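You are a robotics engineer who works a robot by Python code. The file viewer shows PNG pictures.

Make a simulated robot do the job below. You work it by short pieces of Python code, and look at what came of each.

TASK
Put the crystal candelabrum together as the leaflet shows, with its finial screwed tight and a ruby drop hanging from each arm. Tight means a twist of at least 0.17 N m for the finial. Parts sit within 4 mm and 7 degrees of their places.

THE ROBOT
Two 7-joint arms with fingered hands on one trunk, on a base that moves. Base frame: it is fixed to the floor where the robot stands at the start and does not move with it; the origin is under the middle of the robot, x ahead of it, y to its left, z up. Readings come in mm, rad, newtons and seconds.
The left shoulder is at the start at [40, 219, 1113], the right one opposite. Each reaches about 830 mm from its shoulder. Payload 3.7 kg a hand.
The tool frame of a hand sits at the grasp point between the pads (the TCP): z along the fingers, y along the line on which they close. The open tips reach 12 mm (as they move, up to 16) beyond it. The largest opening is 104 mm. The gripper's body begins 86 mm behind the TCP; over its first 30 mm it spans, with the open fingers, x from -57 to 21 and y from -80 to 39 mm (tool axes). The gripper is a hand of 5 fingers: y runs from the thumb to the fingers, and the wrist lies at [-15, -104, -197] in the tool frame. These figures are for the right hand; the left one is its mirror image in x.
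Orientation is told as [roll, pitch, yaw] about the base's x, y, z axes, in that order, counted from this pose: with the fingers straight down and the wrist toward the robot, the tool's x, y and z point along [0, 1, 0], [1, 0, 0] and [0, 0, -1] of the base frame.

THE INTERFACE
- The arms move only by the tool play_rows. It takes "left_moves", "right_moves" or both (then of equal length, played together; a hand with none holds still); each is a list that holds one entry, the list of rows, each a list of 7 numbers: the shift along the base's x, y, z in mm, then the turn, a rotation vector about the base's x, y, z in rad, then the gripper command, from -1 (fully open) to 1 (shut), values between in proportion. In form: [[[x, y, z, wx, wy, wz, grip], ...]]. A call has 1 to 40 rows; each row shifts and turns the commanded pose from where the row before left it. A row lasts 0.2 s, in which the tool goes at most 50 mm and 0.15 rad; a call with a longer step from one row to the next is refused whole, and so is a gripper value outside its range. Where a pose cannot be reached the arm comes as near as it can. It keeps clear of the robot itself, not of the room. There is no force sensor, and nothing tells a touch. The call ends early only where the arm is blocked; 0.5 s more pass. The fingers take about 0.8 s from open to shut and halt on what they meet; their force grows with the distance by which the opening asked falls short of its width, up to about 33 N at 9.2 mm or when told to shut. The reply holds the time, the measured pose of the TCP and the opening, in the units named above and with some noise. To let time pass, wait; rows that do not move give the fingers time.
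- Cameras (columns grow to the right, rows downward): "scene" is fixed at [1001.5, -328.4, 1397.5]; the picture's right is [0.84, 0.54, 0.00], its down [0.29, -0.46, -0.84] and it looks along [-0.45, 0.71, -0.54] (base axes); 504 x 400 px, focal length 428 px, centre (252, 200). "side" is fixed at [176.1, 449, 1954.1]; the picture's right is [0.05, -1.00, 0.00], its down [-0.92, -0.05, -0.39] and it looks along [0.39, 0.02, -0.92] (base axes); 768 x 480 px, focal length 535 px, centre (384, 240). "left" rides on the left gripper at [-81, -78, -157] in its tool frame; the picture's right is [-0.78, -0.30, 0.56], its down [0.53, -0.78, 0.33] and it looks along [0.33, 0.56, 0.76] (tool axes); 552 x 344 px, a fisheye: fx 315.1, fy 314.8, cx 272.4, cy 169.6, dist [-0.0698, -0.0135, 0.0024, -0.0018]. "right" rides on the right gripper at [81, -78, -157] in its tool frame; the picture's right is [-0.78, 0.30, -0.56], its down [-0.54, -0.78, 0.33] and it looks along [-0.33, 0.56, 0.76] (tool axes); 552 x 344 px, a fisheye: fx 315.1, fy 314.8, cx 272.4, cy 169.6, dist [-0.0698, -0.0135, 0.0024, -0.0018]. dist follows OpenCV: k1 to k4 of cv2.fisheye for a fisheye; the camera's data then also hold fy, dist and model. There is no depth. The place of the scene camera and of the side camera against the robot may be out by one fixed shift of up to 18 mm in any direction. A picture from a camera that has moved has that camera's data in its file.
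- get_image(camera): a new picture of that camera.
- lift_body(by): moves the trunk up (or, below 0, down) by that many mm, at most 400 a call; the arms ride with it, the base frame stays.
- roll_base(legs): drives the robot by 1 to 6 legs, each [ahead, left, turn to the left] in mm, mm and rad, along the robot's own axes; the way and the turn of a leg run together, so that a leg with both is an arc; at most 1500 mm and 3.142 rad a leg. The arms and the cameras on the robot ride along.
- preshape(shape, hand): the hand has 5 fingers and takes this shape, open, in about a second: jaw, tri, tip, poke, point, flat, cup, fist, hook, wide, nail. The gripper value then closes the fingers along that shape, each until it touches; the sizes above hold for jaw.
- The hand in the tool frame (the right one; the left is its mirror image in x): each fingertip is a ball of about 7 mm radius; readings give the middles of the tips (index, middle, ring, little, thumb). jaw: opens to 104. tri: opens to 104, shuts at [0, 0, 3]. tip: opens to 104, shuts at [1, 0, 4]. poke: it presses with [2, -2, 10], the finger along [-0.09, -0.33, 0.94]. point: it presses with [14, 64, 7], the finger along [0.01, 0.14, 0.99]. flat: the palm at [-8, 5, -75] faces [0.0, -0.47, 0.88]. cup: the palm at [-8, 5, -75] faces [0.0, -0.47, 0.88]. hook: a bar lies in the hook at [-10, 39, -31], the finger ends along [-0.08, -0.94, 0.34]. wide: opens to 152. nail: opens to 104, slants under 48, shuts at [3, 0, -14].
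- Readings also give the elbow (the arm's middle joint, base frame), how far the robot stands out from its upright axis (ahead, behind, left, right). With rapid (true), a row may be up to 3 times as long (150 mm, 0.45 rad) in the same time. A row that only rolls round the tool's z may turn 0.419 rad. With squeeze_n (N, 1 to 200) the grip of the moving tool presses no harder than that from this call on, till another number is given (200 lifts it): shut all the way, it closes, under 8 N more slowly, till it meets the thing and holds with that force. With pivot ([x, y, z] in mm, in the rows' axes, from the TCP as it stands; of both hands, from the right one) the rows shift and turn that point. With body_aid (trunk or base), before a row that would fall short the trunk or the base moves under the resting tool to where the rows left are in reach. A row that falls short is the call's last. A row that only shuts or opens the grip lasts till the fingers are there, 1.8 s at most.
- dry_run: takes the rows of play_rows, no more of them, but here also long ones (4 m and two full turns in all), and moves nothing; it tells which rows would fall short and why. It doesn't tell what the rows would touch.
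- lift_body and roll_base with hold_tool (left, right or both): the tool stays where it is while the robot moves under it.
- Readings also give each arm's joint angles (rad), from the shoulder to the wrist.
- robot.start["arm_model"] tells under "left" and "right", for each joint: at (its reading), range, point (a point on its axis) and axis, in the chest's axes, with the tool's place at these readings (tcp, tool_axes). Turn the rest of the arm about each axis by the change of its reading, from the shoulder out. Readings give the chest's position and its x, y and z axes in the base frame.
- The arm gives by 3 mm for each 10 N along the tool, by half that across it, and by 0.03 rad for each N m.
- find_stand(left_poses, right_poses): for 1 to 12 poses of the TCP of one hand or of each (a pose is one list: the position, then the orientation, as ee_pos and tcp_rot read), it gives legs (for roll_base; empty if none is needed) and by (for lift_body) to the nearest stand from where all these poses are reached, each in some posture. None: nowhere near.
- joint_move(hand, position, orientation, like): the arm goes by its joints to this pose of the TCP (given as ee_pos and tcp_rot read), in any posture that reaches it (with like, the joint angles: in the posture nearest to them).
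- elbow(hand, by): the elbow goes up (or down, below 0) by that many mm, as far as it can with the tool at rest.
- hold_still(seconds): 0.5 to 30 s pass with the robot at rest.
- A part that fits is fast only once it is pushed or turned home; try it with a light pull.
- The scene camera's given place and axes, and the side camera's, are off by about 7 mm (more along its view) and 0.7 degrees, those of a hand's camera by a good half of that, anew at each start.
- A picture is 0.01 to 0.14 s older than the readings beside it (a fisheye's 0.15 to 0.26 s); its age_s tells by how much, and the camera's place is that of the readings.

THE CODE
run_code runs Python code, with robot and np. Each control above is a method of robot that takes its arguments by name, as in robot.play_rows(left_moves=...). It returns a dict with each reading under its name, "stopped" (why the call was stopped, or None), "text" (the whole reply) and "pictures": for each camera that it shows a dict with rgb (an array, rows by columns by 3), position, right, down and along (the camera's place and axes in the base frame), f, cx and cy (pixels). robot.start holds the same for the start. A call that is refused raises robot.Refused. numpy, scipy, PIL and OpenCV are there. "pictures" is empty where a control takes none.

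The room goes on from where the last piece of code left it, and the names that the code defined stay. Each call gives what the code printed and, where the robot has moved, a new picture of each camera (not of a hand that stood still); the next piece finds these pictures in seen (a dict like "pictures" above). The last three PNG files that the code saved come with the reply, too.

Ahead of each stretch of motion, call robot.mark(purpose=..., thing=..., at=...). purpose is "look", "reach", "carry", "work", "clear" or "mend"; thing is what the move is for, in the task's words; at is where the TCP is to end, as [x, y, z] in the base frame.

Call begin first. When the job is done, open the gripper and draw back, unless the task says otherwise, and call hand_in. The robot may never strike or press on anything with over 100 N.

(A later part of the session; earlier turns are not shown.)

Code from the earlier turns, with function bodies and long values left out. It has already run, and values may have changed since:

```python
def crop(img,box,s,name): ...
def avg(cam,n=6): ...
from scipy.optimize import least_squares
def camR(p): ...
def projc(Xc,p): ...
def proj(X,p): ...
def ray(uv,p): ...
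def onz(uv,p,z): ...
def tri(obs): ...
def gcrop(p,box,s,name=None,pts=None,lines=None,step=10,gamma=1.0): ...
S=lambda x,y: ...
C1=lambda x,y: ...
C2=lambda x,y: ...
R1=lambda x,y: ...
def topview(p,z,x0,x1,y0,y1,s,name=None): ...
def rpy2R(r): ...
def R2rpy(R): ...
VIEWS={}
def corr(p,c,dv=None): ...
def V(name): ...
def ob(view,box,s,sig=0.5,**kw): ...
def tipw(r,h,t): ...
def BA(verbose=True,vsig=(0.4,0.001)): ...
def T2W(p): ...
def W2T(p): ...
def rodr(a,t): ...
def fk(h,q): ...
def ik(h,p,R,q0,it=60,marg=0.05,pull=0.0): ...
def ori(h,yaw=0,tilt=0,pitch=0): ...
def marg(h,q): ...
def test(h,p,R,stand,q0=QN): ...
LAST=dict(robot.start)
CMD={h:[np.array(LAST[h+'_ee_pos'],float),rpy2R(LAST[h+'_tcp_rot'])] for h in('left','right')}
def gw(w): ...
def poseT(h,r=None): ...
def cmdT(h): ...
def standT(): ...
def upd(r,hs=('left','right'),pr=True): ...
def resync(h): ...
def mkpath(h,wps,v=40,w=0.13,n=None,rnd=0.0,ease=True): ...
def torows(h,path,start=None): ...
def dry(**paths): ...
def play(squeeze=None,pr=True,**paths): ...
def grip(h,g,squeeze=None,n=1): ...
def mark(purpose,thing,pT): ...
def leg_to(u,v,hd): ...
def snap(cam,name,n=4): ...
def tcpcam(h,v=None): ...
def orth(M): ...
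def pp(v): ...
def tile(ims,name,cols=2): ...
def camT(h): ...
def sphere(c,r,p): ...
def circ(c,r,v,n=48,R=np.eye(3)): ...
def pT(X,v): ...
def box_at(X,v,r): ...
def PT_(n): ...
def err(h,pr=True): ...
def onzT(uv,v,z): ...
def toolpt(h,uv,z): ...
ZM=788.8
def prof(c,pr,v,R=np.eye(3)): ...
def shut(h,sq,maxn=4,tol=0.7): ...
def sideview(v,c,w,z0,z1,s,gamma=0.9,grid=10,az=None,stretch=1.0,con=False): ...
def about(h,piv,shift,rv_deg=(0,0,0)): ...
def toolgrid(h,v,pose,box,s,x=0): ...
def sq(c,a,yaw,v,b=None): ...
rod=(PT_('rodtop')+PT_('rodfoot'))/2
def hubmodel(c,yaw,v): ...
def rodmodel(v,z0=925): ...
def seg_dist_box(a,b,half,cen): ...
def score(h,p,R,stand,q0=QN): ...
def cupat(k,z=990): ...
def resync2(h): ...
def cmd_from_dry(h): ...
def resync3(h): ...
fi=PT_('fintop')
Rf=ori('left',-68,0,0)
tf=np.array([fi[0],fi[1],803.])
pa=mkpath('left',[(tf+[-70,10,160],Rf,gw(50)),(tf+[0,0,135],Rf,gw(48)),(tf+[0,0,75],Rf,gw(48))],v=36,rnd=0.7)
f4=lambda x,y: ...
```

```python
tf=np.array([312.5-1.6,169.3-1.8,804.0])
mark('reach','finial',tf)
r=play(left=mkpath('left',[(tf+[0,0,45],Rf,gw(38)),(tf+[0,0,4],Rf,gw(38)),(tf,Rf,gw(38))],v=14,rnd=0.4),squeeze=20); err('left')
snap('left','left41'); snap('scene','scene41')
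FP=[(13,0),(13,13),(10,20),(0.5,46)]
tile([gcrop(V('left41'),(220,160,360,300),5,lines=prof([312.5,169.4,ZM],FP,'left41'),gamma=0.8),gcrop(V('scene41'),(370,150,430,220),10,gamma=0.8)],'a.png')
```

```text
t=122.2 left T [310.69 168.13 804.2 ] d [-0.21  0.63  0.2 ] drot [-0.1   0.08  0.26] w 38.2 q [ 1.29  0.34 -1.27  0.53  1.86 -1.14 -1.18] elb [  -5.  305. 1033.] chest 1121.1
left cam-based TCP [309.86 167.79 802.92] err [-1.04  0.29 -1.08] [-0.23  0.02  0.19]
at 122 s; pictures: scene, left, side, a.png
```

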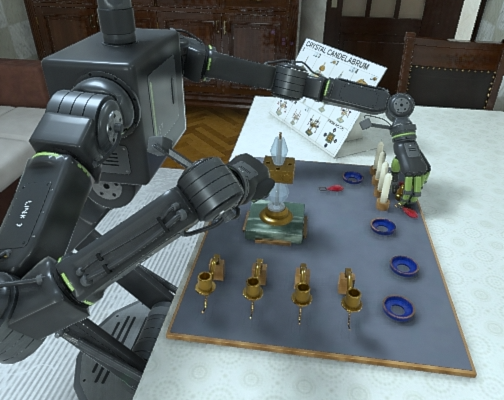

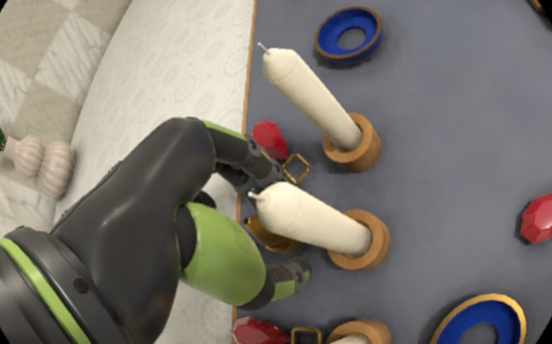

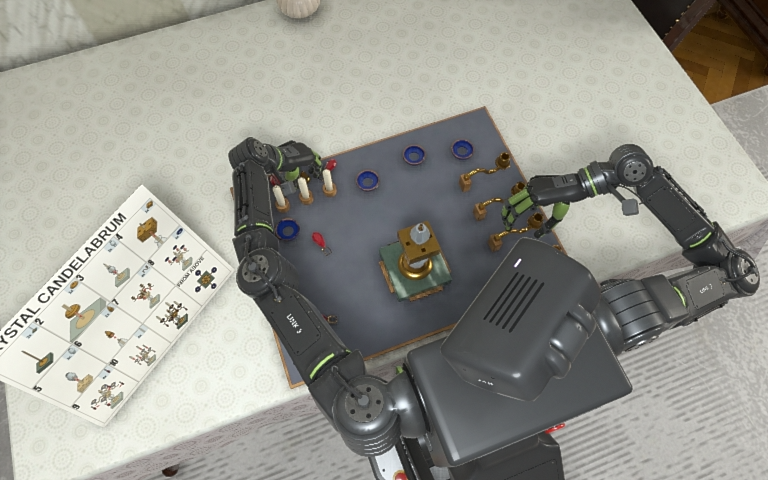

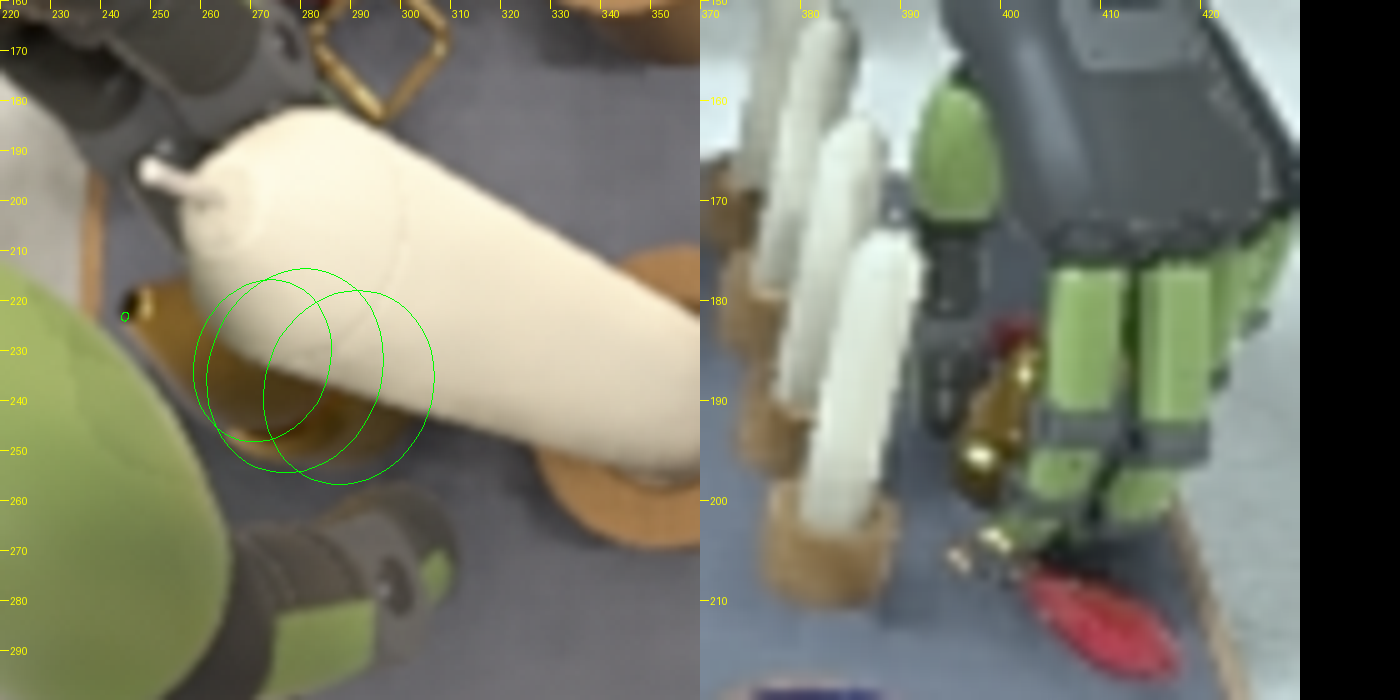

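```python
print(toolpt('left',(247,221),-31))
p,R=cmdT('left'); play(left=[(p+[1.0,0.3,-0.5],R,gw(38))],pr=False)
shut('left',20)
p,R=cmdT('left')
mark('carry','finial',(2,1,1045))
r=play(left=mkpath('left',[(p+[0,0,15],R),(p+[0,0,125],R)],v=24),squeeze=20); print(LAST['left_fingertips'])
snap('left','left42'); snap('scene','scene42')
p,R=cmdT('left')
tile([gcrop(V('left42'),(220,160,360,300),5,gamma=0.7),sideview('scene42',p,35,p[2]-35,p[2]+50,8,gamma=0.7)],'a.png')
```

```text
[  1.93   0.72 -31.  ]
widths [19.6, 18.2, 18.2] [[-8.7, 12.7, 2.6], [9.3, 13.6, 3.1], [25.6, -5.9, -64.5], [37.0, -7.4, -69.4], [0.1, -18.8, 3.2]]
t=125.2 left T [312.17 169.21 802.7 ] d [ 0.27  1.41 -0.8 ] drot [-0.1   0.08  0.26] w 18.2 q [ 1.29  0.34 -1.26  0.52  1.86 -1.14 -1.18] elb [  -3.  299. 1035.] chest 1121.1
t=127.3 left T [312.73 168.51 928.4 ] d [ 0.83  0.71 -0.1 ] drot [-0.1   0.08  0.26] w 17.2 q [ 1.49  0.41 -1.28  0.69  1.85 -1.29 -0.98] elb [  -2.  326. 1096.] chest 1120.7
[[-8.6, 13.0, 4.1], [9.3, 13.6, 3.1], [25.3, -3.8, -65.7], [36.9, -4.6, -71.4], [0.1, -18.1, 2.2]]
at 127 s; pictures: scene, left, side, a.png
```

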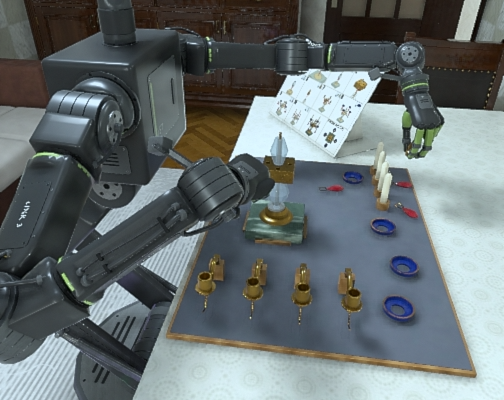

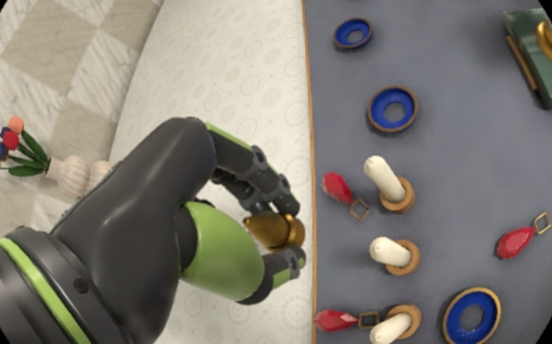

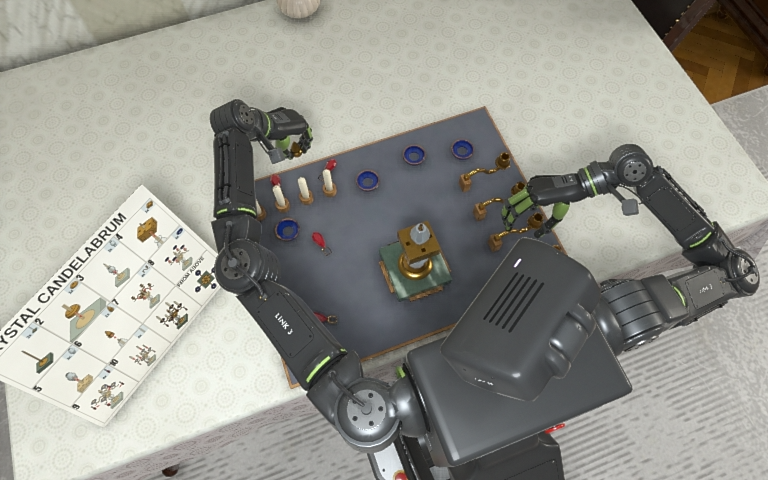

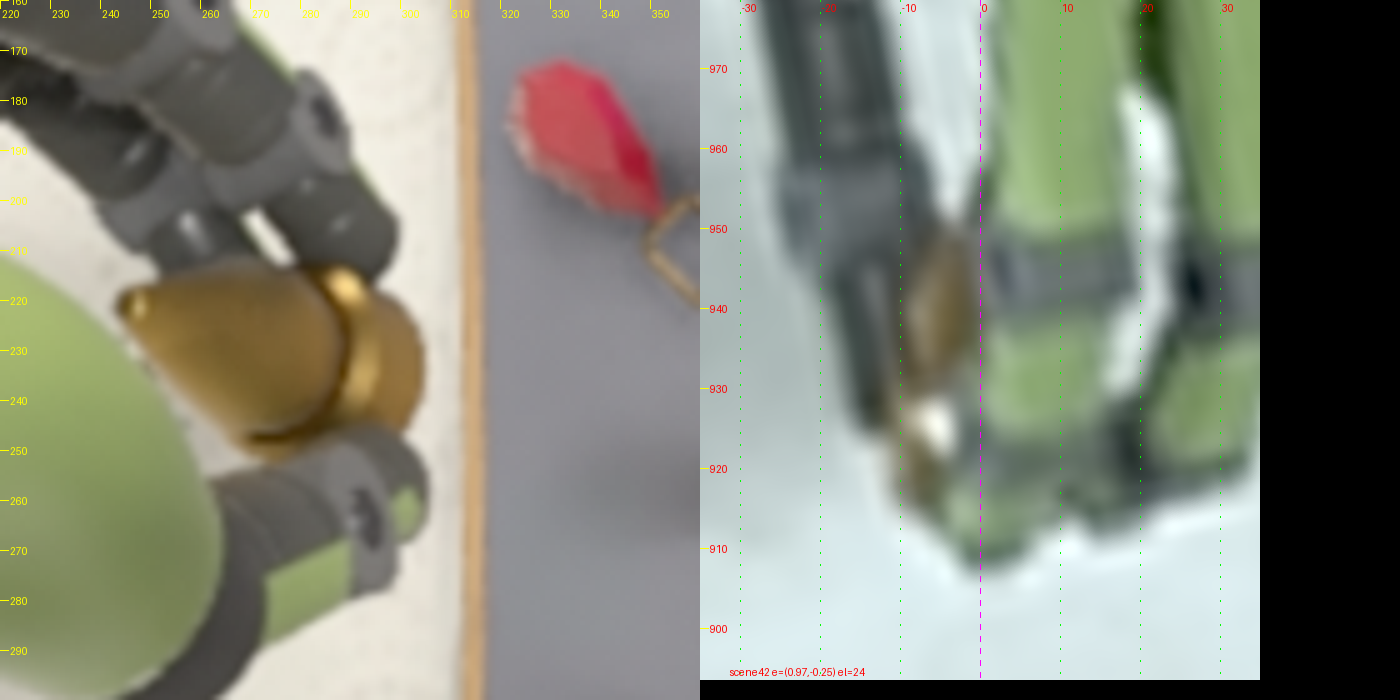

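```python
def tcirc(h,c,r,ax=(0,0,1),n=48):
    ax=np.array(ax,float); ax/=np.linalg.norm(ax); a=np.cross(ax,[0,1,0.01]); a/=np.linalg.norm(a); b=np.cross(ax,a); t=np.linspace(0,2*np.pi,n+1)
    return proj(np.array(c,float)+r*(np.cos(t)[:,None]*a+np.sin(t)[:,None]*b),camT(h))
fc=np.array([0.9,1.4,13.2])
L=[tcirc('left',fc-[0,0,z],r_) for r_,z in[(13,0),(13,12),(10.7,20),(1.2,45)]]
gcrop(V('left42'),(230,190,320,270),10,'a.png',lines=L,gamma=0.7)
tp=np.array([rod[0],rod[1],1046.])
for y0,y1 in((30,-170),(45,-190),(15,-160)):
    wps=[(tp+[120,70,10],ori('left',-40)),(tp,ori('left',y0))]+[(tp-[0,0,15],ori('left',y)) for y in np.linspace(y0,y1,8)]
    print(y0,y1,dry(left=mkpath('left',wps,v=40,w=0.14))[:400])
q=np.array(LAST['left_joint angles'])
for y in list(range(-60,61,15))+list(range(45,-211,-15)):
    s,q=score('left',tp-[0,0,15],ori('left',y),standT(),q); print(y,round(s,2),q) if y%30==0 else None
```

```text
30 -170 every row is in reach
left fingertips at the last pose, as now bent (base frame): [[606.0, 410.0, 1026.0], [615.0, 394.0, 1027.0], [639.0, 391.0, 1096.0], [647.0, 382.0, 1101.0], [636.0, 420.0, 1028.0]]
45 -190 every row is in reach
left fingertips at the last pose, as now bent (base frame): [[607.0, 415.0, 1026.0], [610.0, 397.0, 1027.0], [632.0, 386.0, 1096.0], [636.0, 375.0, 1101.0], [639.0, 414.0, 1028.0]]
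15 -160 every row is in reach
left fingertips at the last pose, as now bent (base frame): [[606.0, 407.0, 1026.0], [618.0, 393.0, 1027.0], [642.0, 394.0, 1096.0], [651.0, 387.0, 1101.0], [634.0, 422.0, 1028.0]]
-60 0.29 [ 1.71  0.63 -1.28  2.22  1.53 -1.26  0.62]
-30 0.21 [ 1.9   0.52 -1.42  2.3   1.37 -1.43  1.32]
0 0.27 [ 2.11  0.34 -1.58  2.24  1.47 -1.59  1.91]
30 0.33 [ 2.27  0.14 -1.72  2.08  1.72 -1.68  2.36]
60 0.27 [ 2.35 -0.   -1.85  1.87  2.01 -1.74  2.69]
30 0.34 [ 2.28  0.14 -1.73  2.08  1.72 -1.67  2.36]
0 0.27 [ 2.13  0.34 -1.6   2.24  1.47 -1.58  1.91]
-30 0.21 [ 1.92  0.53 -1.44  2.3   1.38 -1.41  1.32]
-60 0.29 [ 1.72  0.63 -1.28  2.22  1.53 -1.25  0.62]
-90 0.47 [ 1.56  0.59 -1.15  2.04  1.81 -1.3  -0.08]
-120 0.51 [ 1.51  0.47 -1.11  1.83  2.05 -1.49 -0.66]
-150 0.28 [ 1.56  0.32 -1.18  1.62  2.21 -1.73 -1.14]
-180 0.06 [ 1.66  0.19 -1.31  1.48  2.31 -1.95 -1.6 ]
-210 0.02 [ 1.93  0.07 -1.66  1.43  2.44 -1.99 -2.22]
at 127 s; pictures: scene, side, a.png
```

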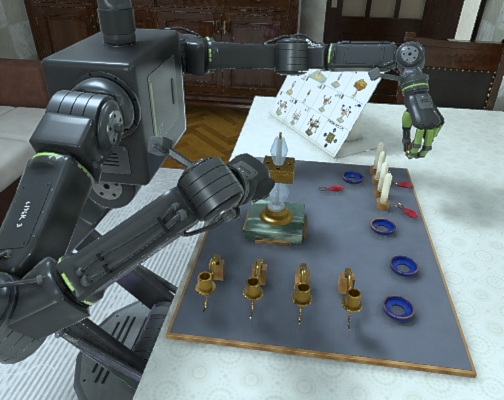

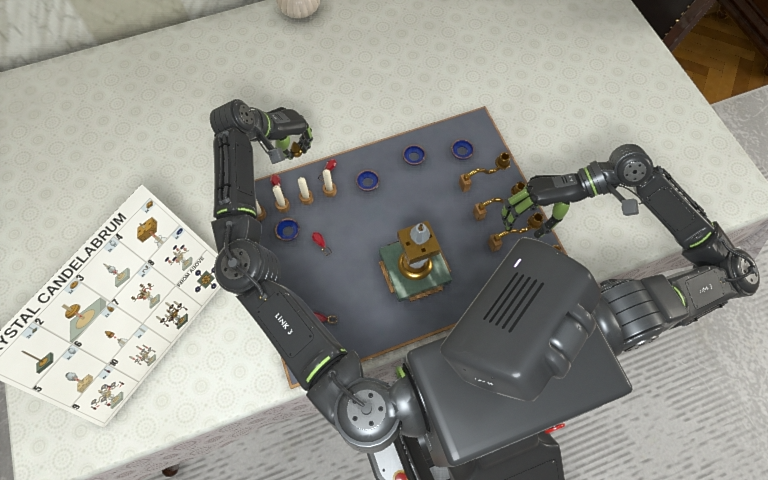

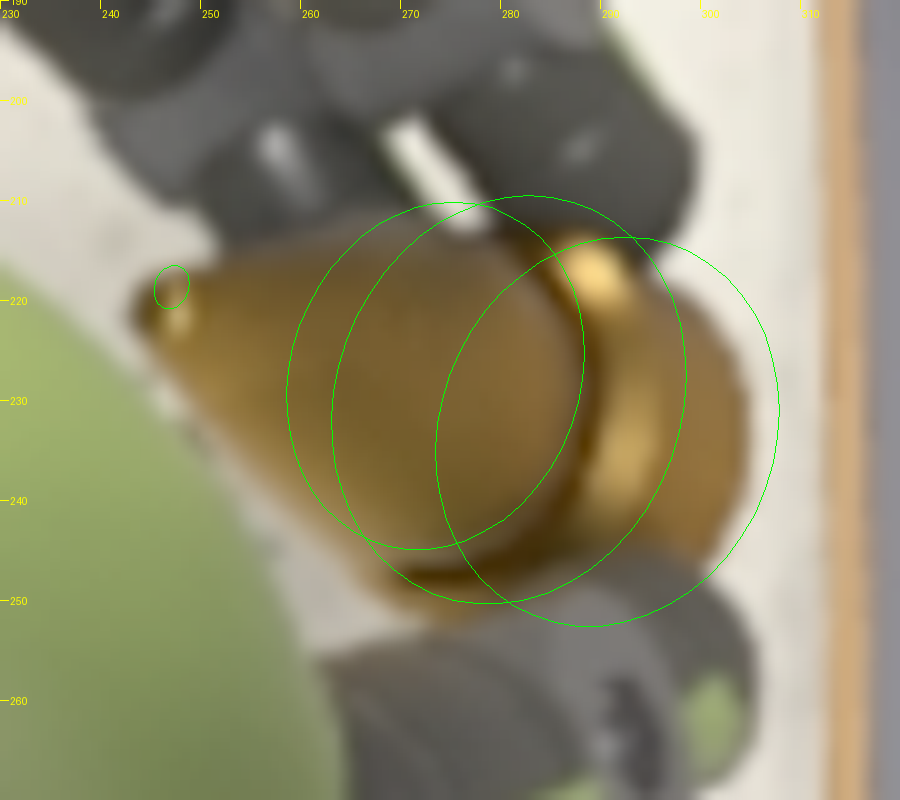

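```python
Y0=40; Rs=ori('left',Y0); fc=np.array([1.3,-0.6,12.0])
tp=np.array([rod[0],rod[1],1034.])-Rs@fc
mark('carry','finial',tp)
p,R=cmdT('left')
pa=mkpath('left',[(p+[-60,-15,60],ori('left',-55)),(tp+[70,50,16],ori('left',10)),(tp+[0,0,8],Rs),(tp,Rs)],v=36,w=0.135,rnd=1.0)
print(len(pa),dry(left=pa))
r=play(left=pa); err('left')
snap('left','left43'); snap('scene','scene43'); snap('right','right43')
tile([sideview(v,rod,30,995,1090,8,con=True,gamma=0.9) for v in('right43','scene43','left43')],'a.png',3)
```

```text
17 every row is in reach
left fingertips at the last pose, as now bent (base frame): [[637.0, 418.0, 1041.0], [621.0, 426.0, 1042.0], [599.0, 417.0, 1111.0], [588.0, 421.0, 1116.0], [615.0, 393.0, 1043.0]]
t=131.1 left T [   4.86   -0.68 1046.6 ] d [ 1.29 -1.05  0.6 ] drot [ 0.09  0.07 -0.03] w 16.6 q [ 2.31  0.09 -1.75  1.99  1.82 -1.72  2.45] elb [ -63.  227. 1323.] chest 1122.1
left cam-based TCP [   3.96    0.28 1045.89] err [ 0.39 -0.09 -0.11] [ 0.1   0.05 -0.05]
at 131 s; pictures: scene, left, side, a.png
```

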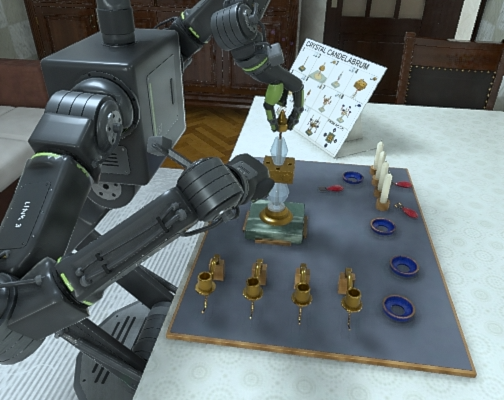

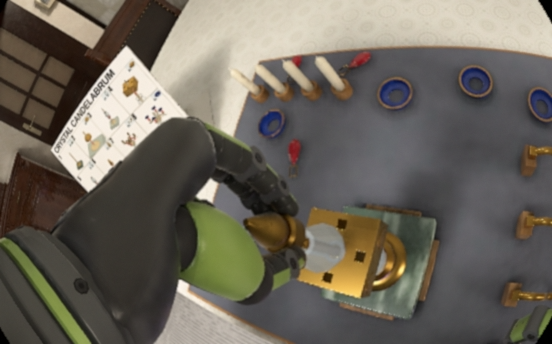

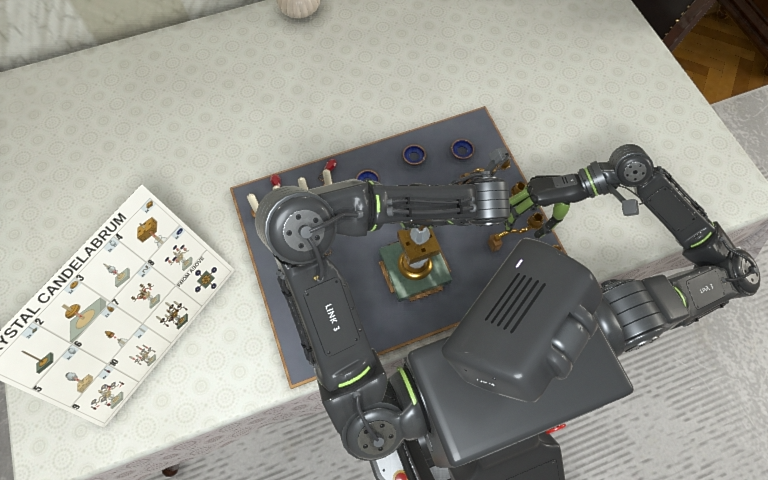

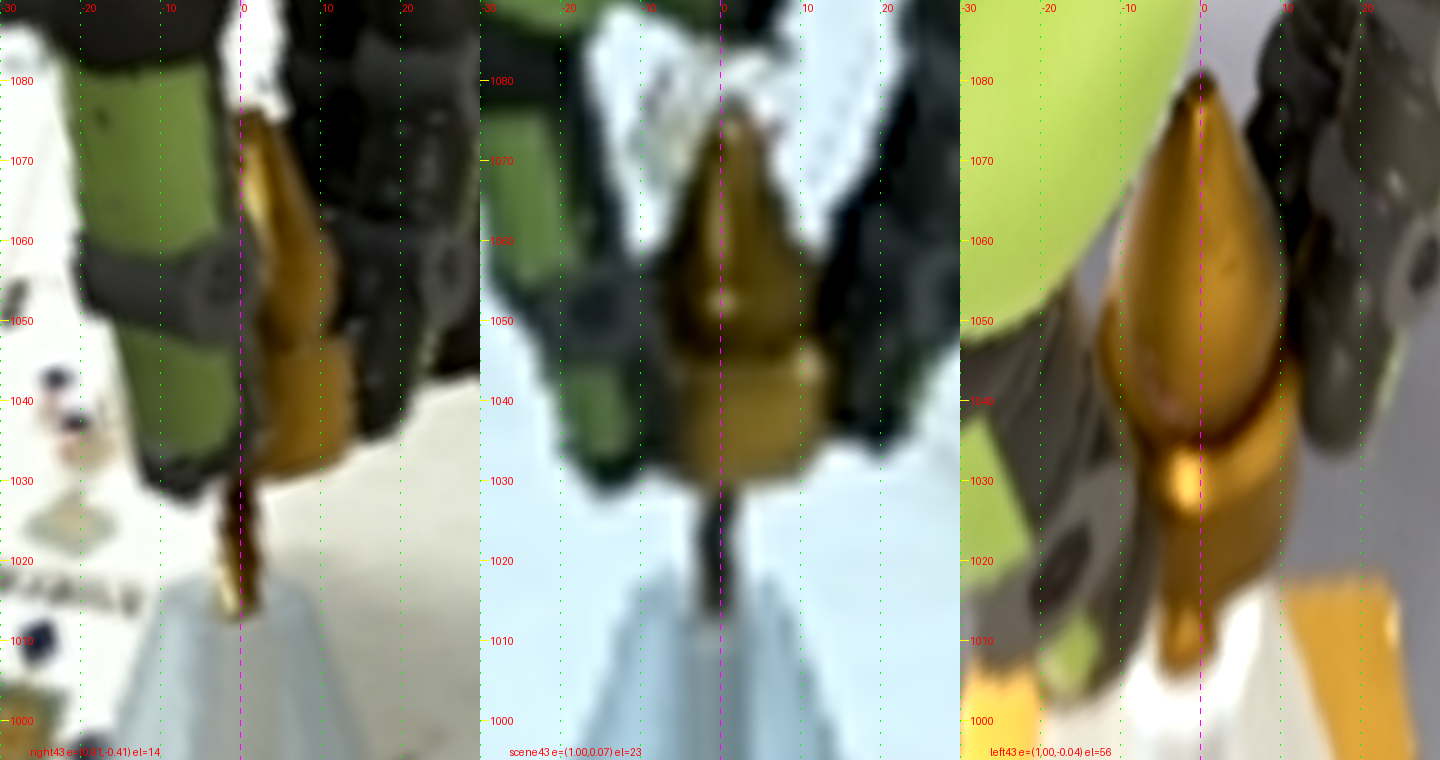

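```python
p,R=cmdT('left'); p=p+[-1.3,0.3,0]
r=play(left=[(p+[0,0,-z],R,1) for z in(1,3.5,5.5,7.5,9.5)]); e=err('left')
snap('left','left44'); snap('scene','scene44'); snap('right','right44')
tile([sideview(v,rod,30,995,1090,8,con=True,gamma=0.9) for v in('right44','scene44','left44')],'a.png',3)
```

```text
t=132.4 left T [   1.74    1.4  1036.5 ] d [-0.53  0.74  0.  ] drot [ 0.05  0.12 -0.03] w 17.2 q [ 2.29  0.09 -1.76  2.01  1.8  -1.71  2.48] elb [ -59.  227. 1318.] chest 1122.0
left cam-based TCP [   1.19    1.88 1034.45] err [-1.08  1.21 -2.05] [-0.02  0.17 -0.1 ]
at 132 s; pictures: scene, left, side, a.png
```

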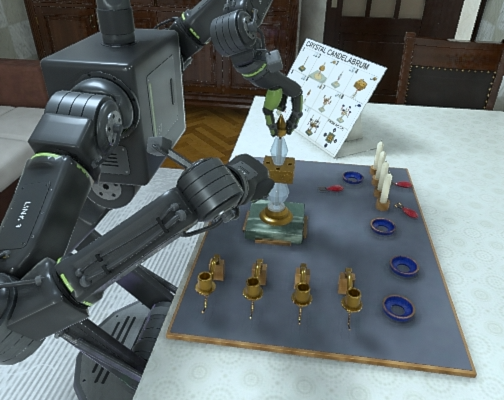

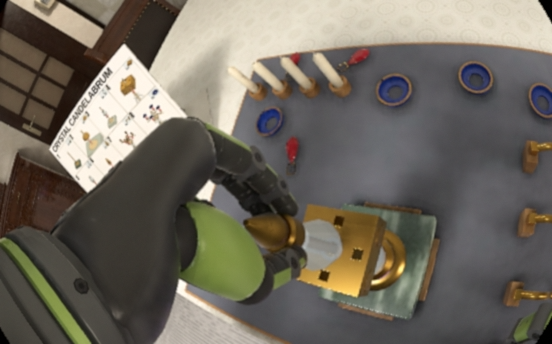

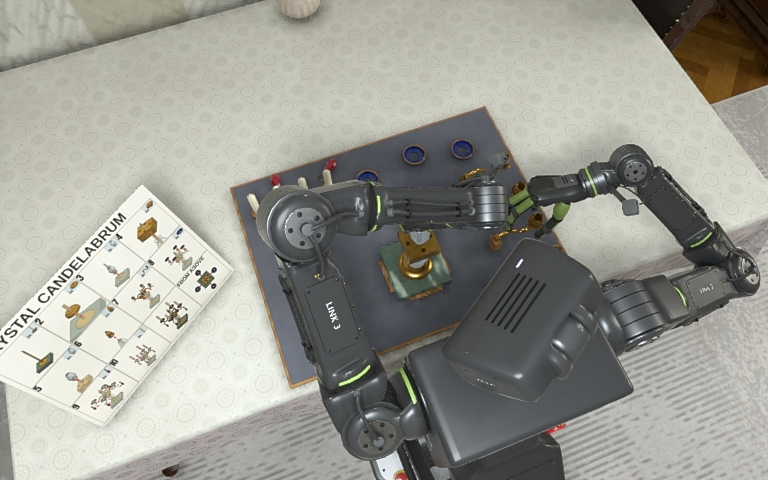

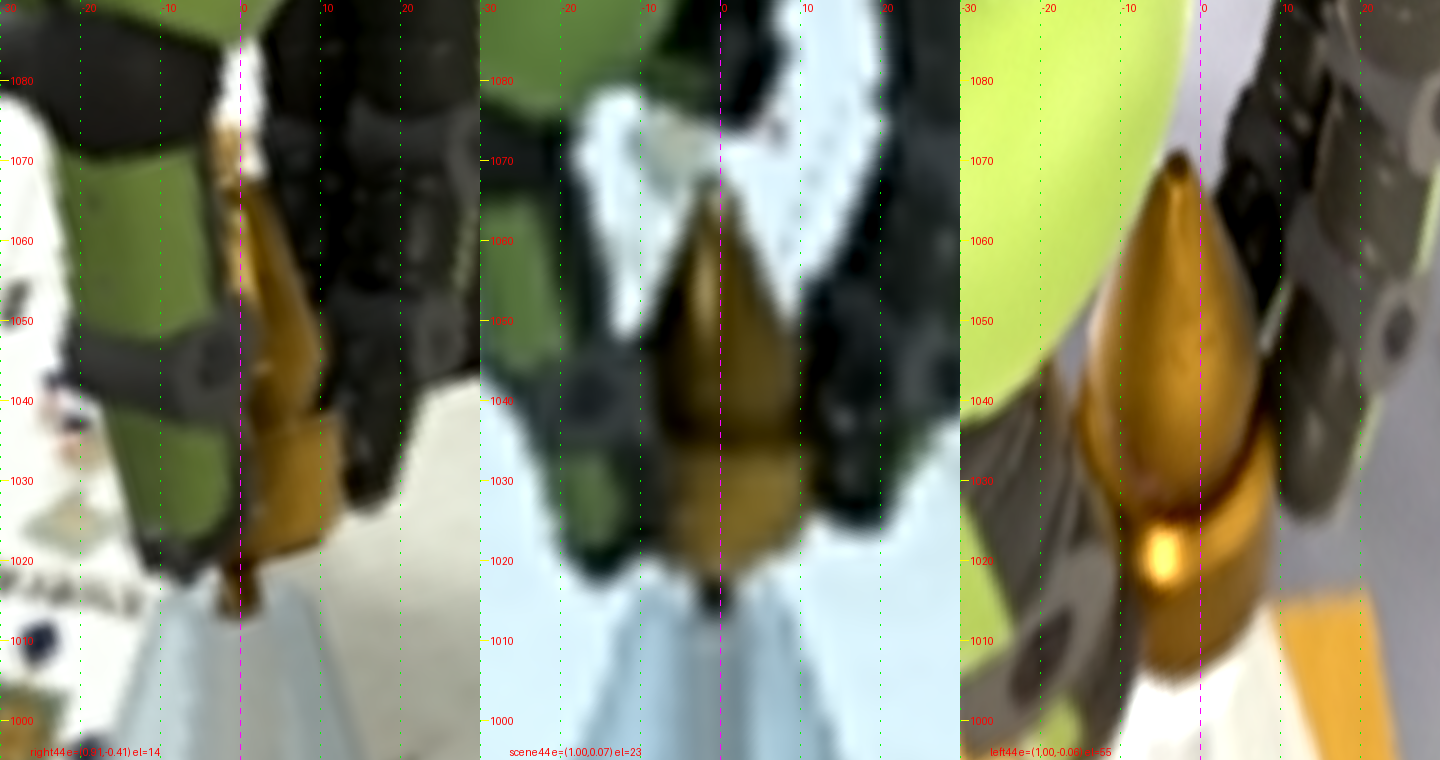

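```python
p,R=cmdT('left'); p=p+[0.3,0,0]
r=play(left=[(p+[0,0,-z],R,1) for z in(2,4,6)]); e=err('left')
snap('left','left45'); snap('scene','scene45'); snap('right','right45')
tile([sideview(v,rod,30,995,1090,8,con=True,gamma=0.9) for v in('right45','scene45','left45')],'a.png',3)
```

```text
t=133.3 left T [   2.3     0.93 1033.3 ] d [-0.27  0.27  2.8 ] drot [0.   0.   0.03] w 17.9 q [ 2.29  0.09 -1.77  2.01  1.8  -1.71  2.48] elb [ -57.  222. 1318.] chest 1122.1
left cam-based TCP [   3.09    0.72 1032.47] err [0.52 0.06 1.97] [ 0.09  0.06 -0.02]
at 133 s; pictures: scene, left, side, a.png
```

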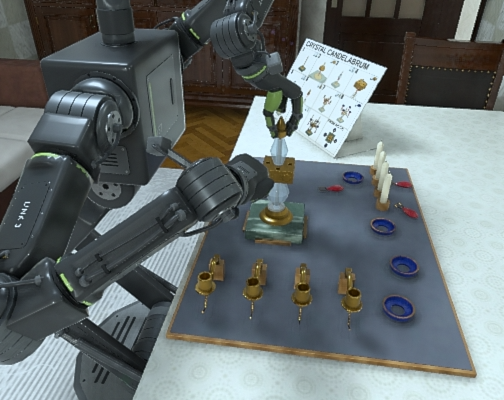

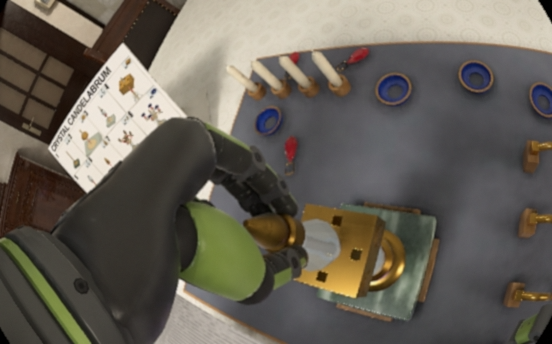

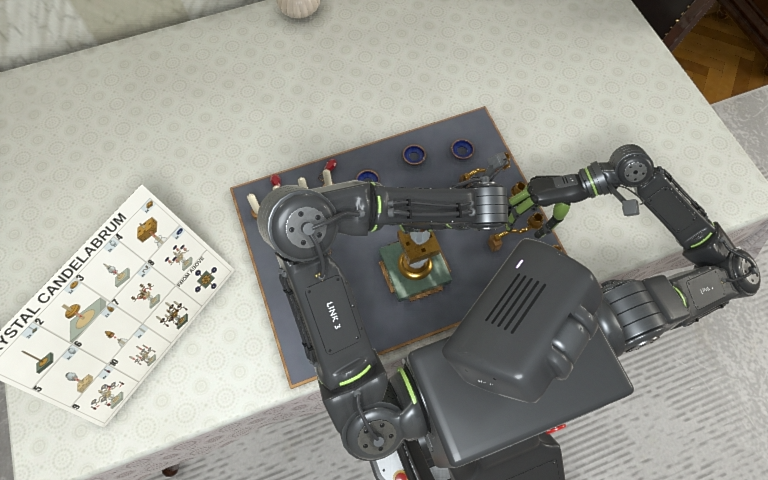

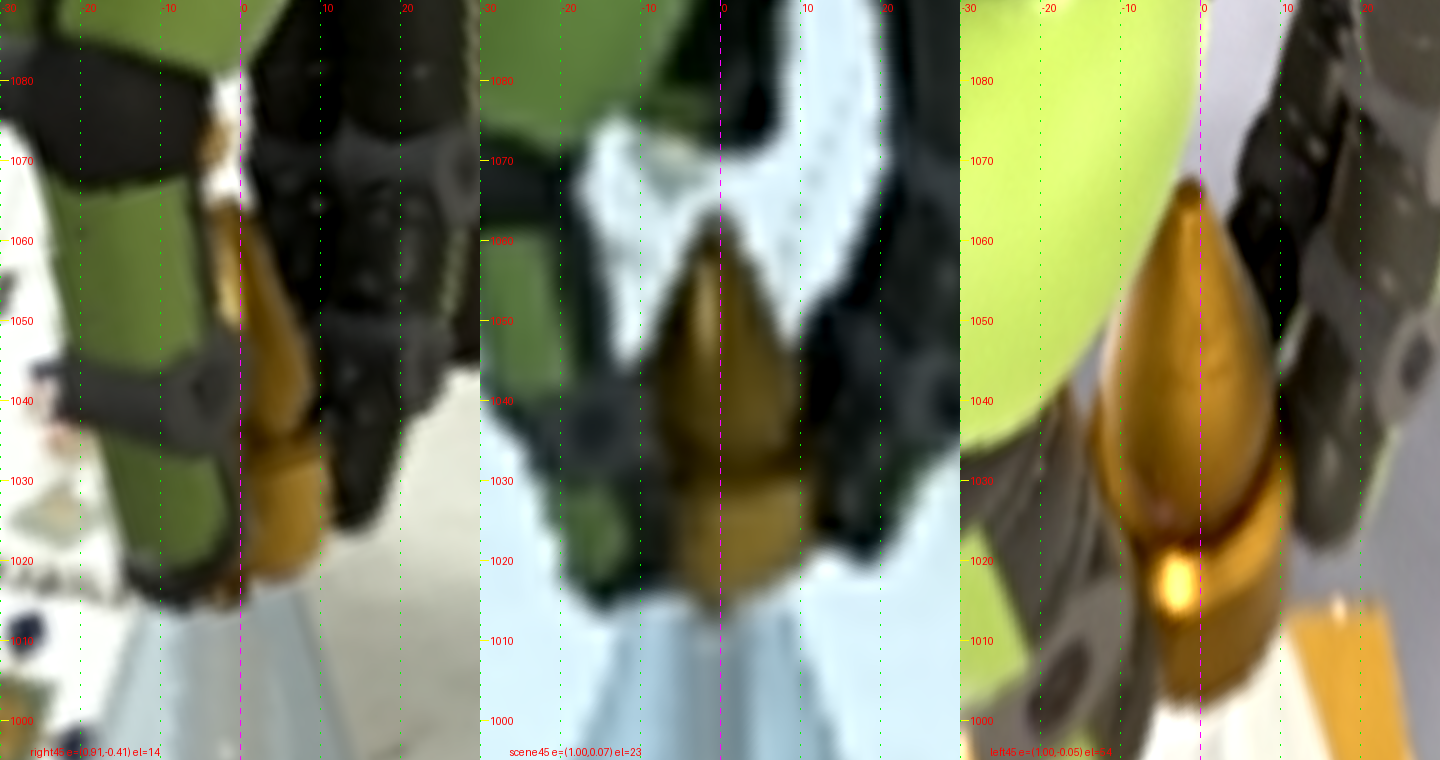

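```python
FA=np.array([0.8,-1.0,0])
p,R=cmdT('left'); ax0=p+R@FA; print(ax0)
def turnpath(ax,y0,y1,z0,z1,g,step=8.2):
    n=int(np.ceil(abs(y1-y0)/step))+1; t=np.arange(1,n+1); vel=np.minimum(1,np.minimum(t,n+1-t)/2.0); f=np.cumsum(vel)/vel.sum()
    out=[]
    for a in f:
        R=ori('left',y0+(y1-y0)*a); out.append((np.array([ax[0],ax[1],z0+(z1-z0)*a])-R@FA,R,g))
    return out
mark('work','finial',ax0-[0,0,1])
pa=turnpath(ax0,Y0,-170,ax0[2],ax0[2]-0.5,1)
print(len(pa),dry(left=pa)[:60])
r=play(left=pa,squeeze=25); e=err('left'); print(LAST['left_fingertips'])
snap('left','left46'); snap('scene','scene46'); snap('right','right46')
tile([sideview(v,rod,30,995,1090,8,con=True,gamma=0.9) for v in('right46','scene46','left46')],'a.png',3)
```

```text
[   1.29    0.63 1030.5 ]
27 every row is in reach
left fingertips at the last pose, as n
t=139.3 left T [   0.18    3.99 1034.2 ] d [0.01 2.74 4.2 ] drot [ 0.48  0.26 -0.19] w 15.8 q [ 1.65  0.24 -1.32  1.52  2.31 -1.85 -1.47] elb [  12.  273. 1142.] chest 1121.6
left cam-based TCP [   1.1     4.34 1033.23] err [0.93 3.09 3.23] [ 0.44  0.23 -0.15]
[[-8.8, 10.0, 3.2], [12.1, 13.4, 3.1], [25.3, -3.8, -65.7], [36.9, -4.6, -71.4], [3.9, -16.8, 1.8]]
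at 139 s; pictures: scene, right, left, side, a.png
```

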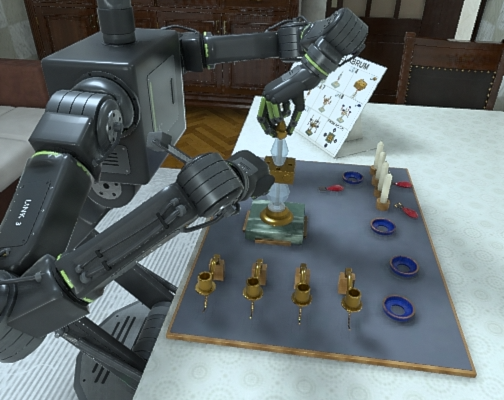

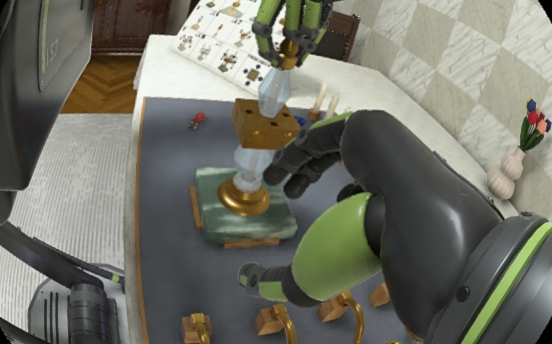

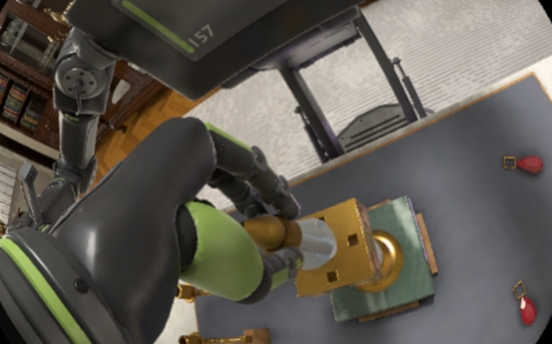

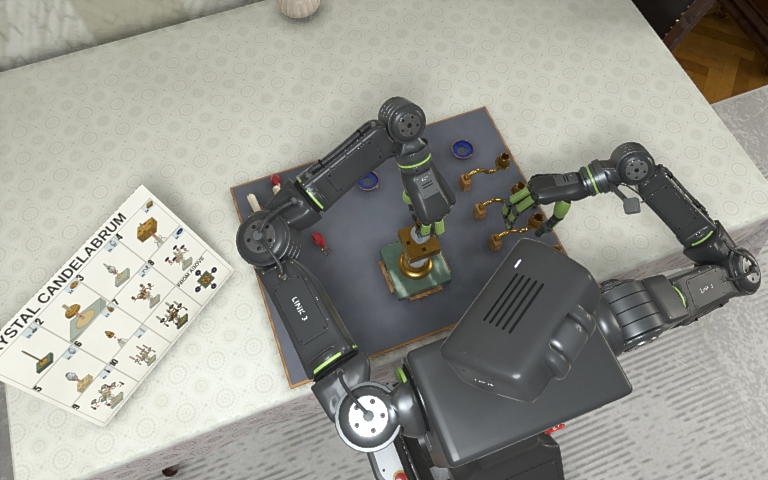

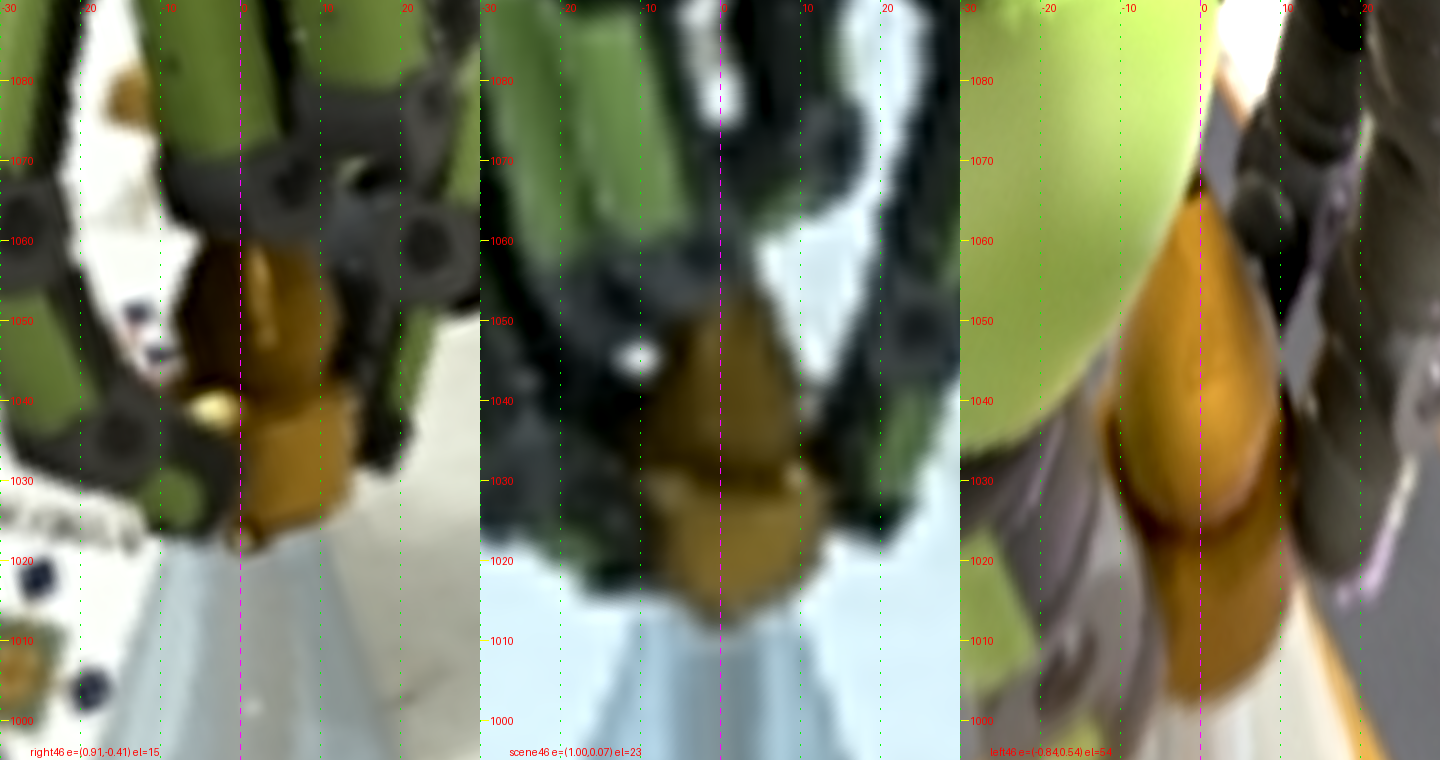

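```python
def rollpath(h,y0,y1,g,step=17,dz=0):
    p,R=cmdT(h); n=int(np.ceil(abs(y1-y0)/step))+1; t=np.arange(1,n+1); vel=np.minimum(1,np.minimum(t,n+1-t)/2.0); f=np.cumsum(vel)/vel.sum()
    return [(p,ori(h,y0+(y1-y0)*a),g) for a in f]
mark('work','finial',ax0)
p,R=cmdT('left')
play(left=[(p,R,gw(42))],pr=False)
pa=rollpath('left',-170,Y0,gw(42))
print(dry(left=pa)[:60])
r=play(left=pa); e=err('left'); err('right')
snap('left','left47'); snap('scene','scene47'); snap('right','right47')
tile([sideview(v,rod,30,995,1090,8,con=True,gamma=0.9) for v in('right47','scene47','left47')],'a.png',3)
```

```text
every row is in reach
left fingertips at the last pose, as n
t=144.1 left T [   0.82    2.27 1030.7 ] d [0.65 1.02 0.7 ] drot [ 0.05  0.12 -0.26] w 42.6 q [ 2.31  0.08 -1.78  2.02  1.81 -1.68  2.48] elb [ -62.  223. 1324.] chest 1120.7
left cam-based TCP [  -0.39    1.59 1030.34] err [-0.56  0.34  0.34] [ 0.08  0.24 -0.24]
right cam-based TCP [ -64.61 -197.38  990.3 ] err [-0.18 -1.43 -7.54] [-0.   -0.03  0.  ]
at 144 s; pictures: scene, right, left, side, a.png
```

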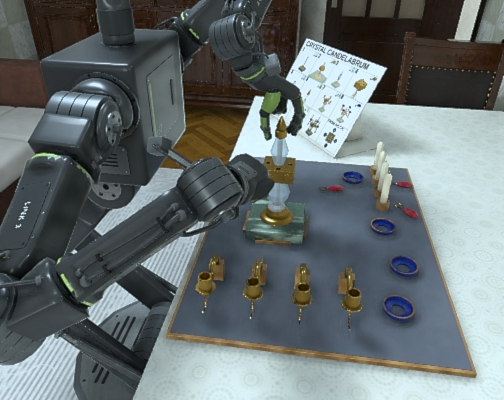

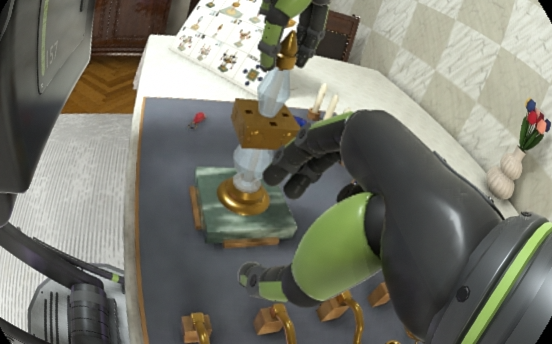

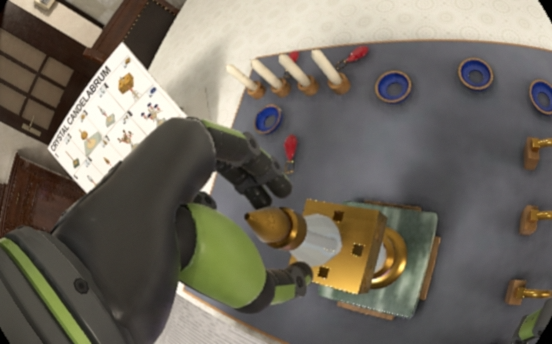

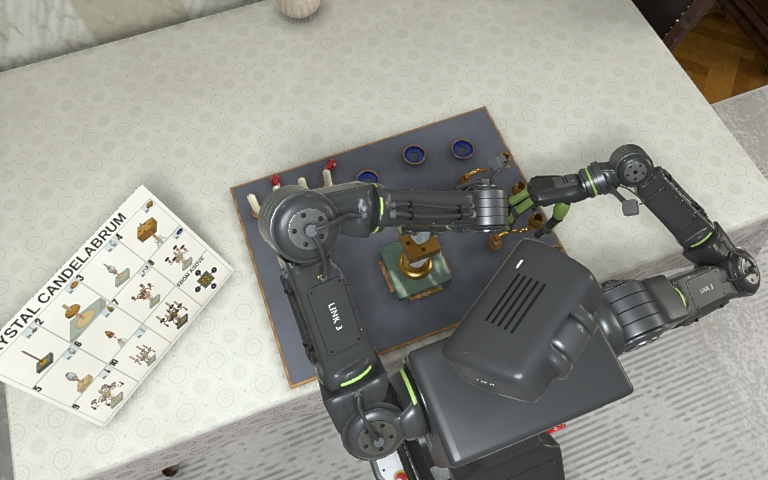

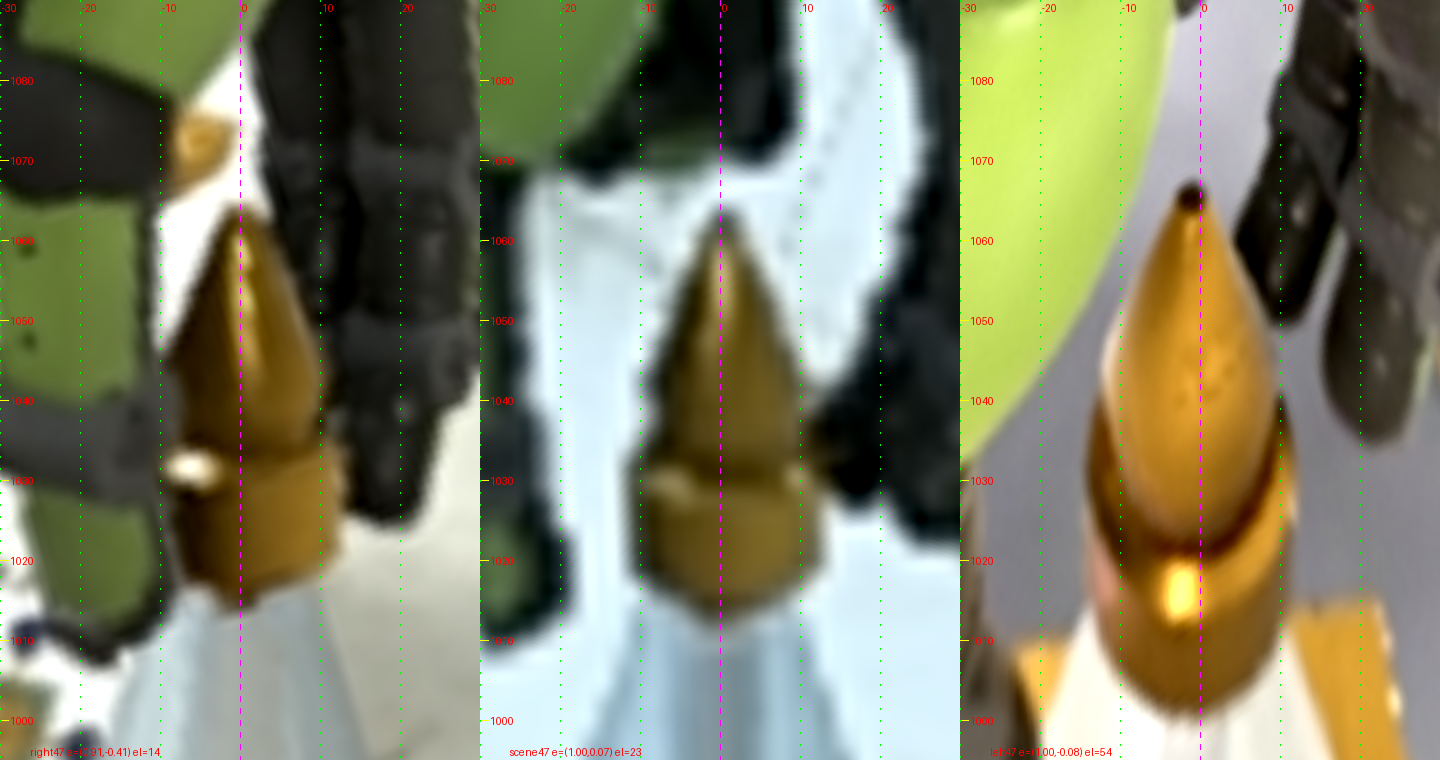

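```python
from scipy.ndimage import map_coordinates, gaussian_filter
def gray(v): return np.asarray(VIEWS[v][1]['rgb'],float).mean(2)
def shift(va,vb,box,init=(0,0),mask=None):
    A=gaussian_filter(gray(va),0.6); B=gaussian_filter(gray(vb),0.6)
    y,x=np.mgrid[box[1]:box[3],box[0]:box[2]].astype(float); a=A[box[1]:box[3],box[0]:box[2]]
    def f(s):
        b=map_coordinates(B,[y+s[1],x+s[0]],order=3,mode='nearest'); return (b*s[2]+s[3]-a).ravel()
    s=least_squares(f,[init[0],init[1],1,0],loss='soft_l1',f_scale=5); return s.x[:2],np.sqrt(np.mean(s.fun**2))
for va,vb in(('scene44','scene45'),('scene45','scene47')):
    u=pT([rod[0],rod[1],1056],va); print(va,vb,u,shift(va,vb,(int(u[0])-3,int(u[1])-6,int(u[0])+4,int(u[1])+3),(0,1 if va=='scene44' else 0)))
u=pT([rod[0],rod[1],945],'scene45'); print('hub',shift('scene45','scene47',(int(u[0])-2,int(u[1])-10,int(u[0])+20,int(u[1])+18)))
u=pT([rod[0]+40,rod[1]-64,805],'scene45'); print('marble',shift('scene45','scene47',(int(u[0])-10,int(u[1])-10,int(u[0])+15,int(u[1])+6)))
for n,X,b in(('tip',[rod[0],rod[1],1055],(-2,-12,6,6)),('hub',[rod[0],rod[1],945],(-30,-15,10,20))):
    u=pT(X,'right45'); print(n,shift('right45','right47',(int(u[0])+b[0],int(u[1])+b[1],int(u[0])+b[2],int(u[1])+b[3])))
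```

```text
scene44 scene45 [281.44 119.75] (array([0.1 , 1.36]), np.float64(13.690972591452546))
scene45 scene47 [281.44 119.75] (array([0.39, 0.41]), np.float64(19.016823866672823))
hub (array([0.56, 0.21]), np.float64(3.775447463145898))
marble (array([0.51, 0.25]), np.float64(3.9532964047726127))
tip (array([1.26, 0.81]), np.float64(29.49768643348581))
hub (array([0.93, 0.17]), np.float64(3.1661857722089337))
at 144 s; pictures: none, as the robot has not moved
```

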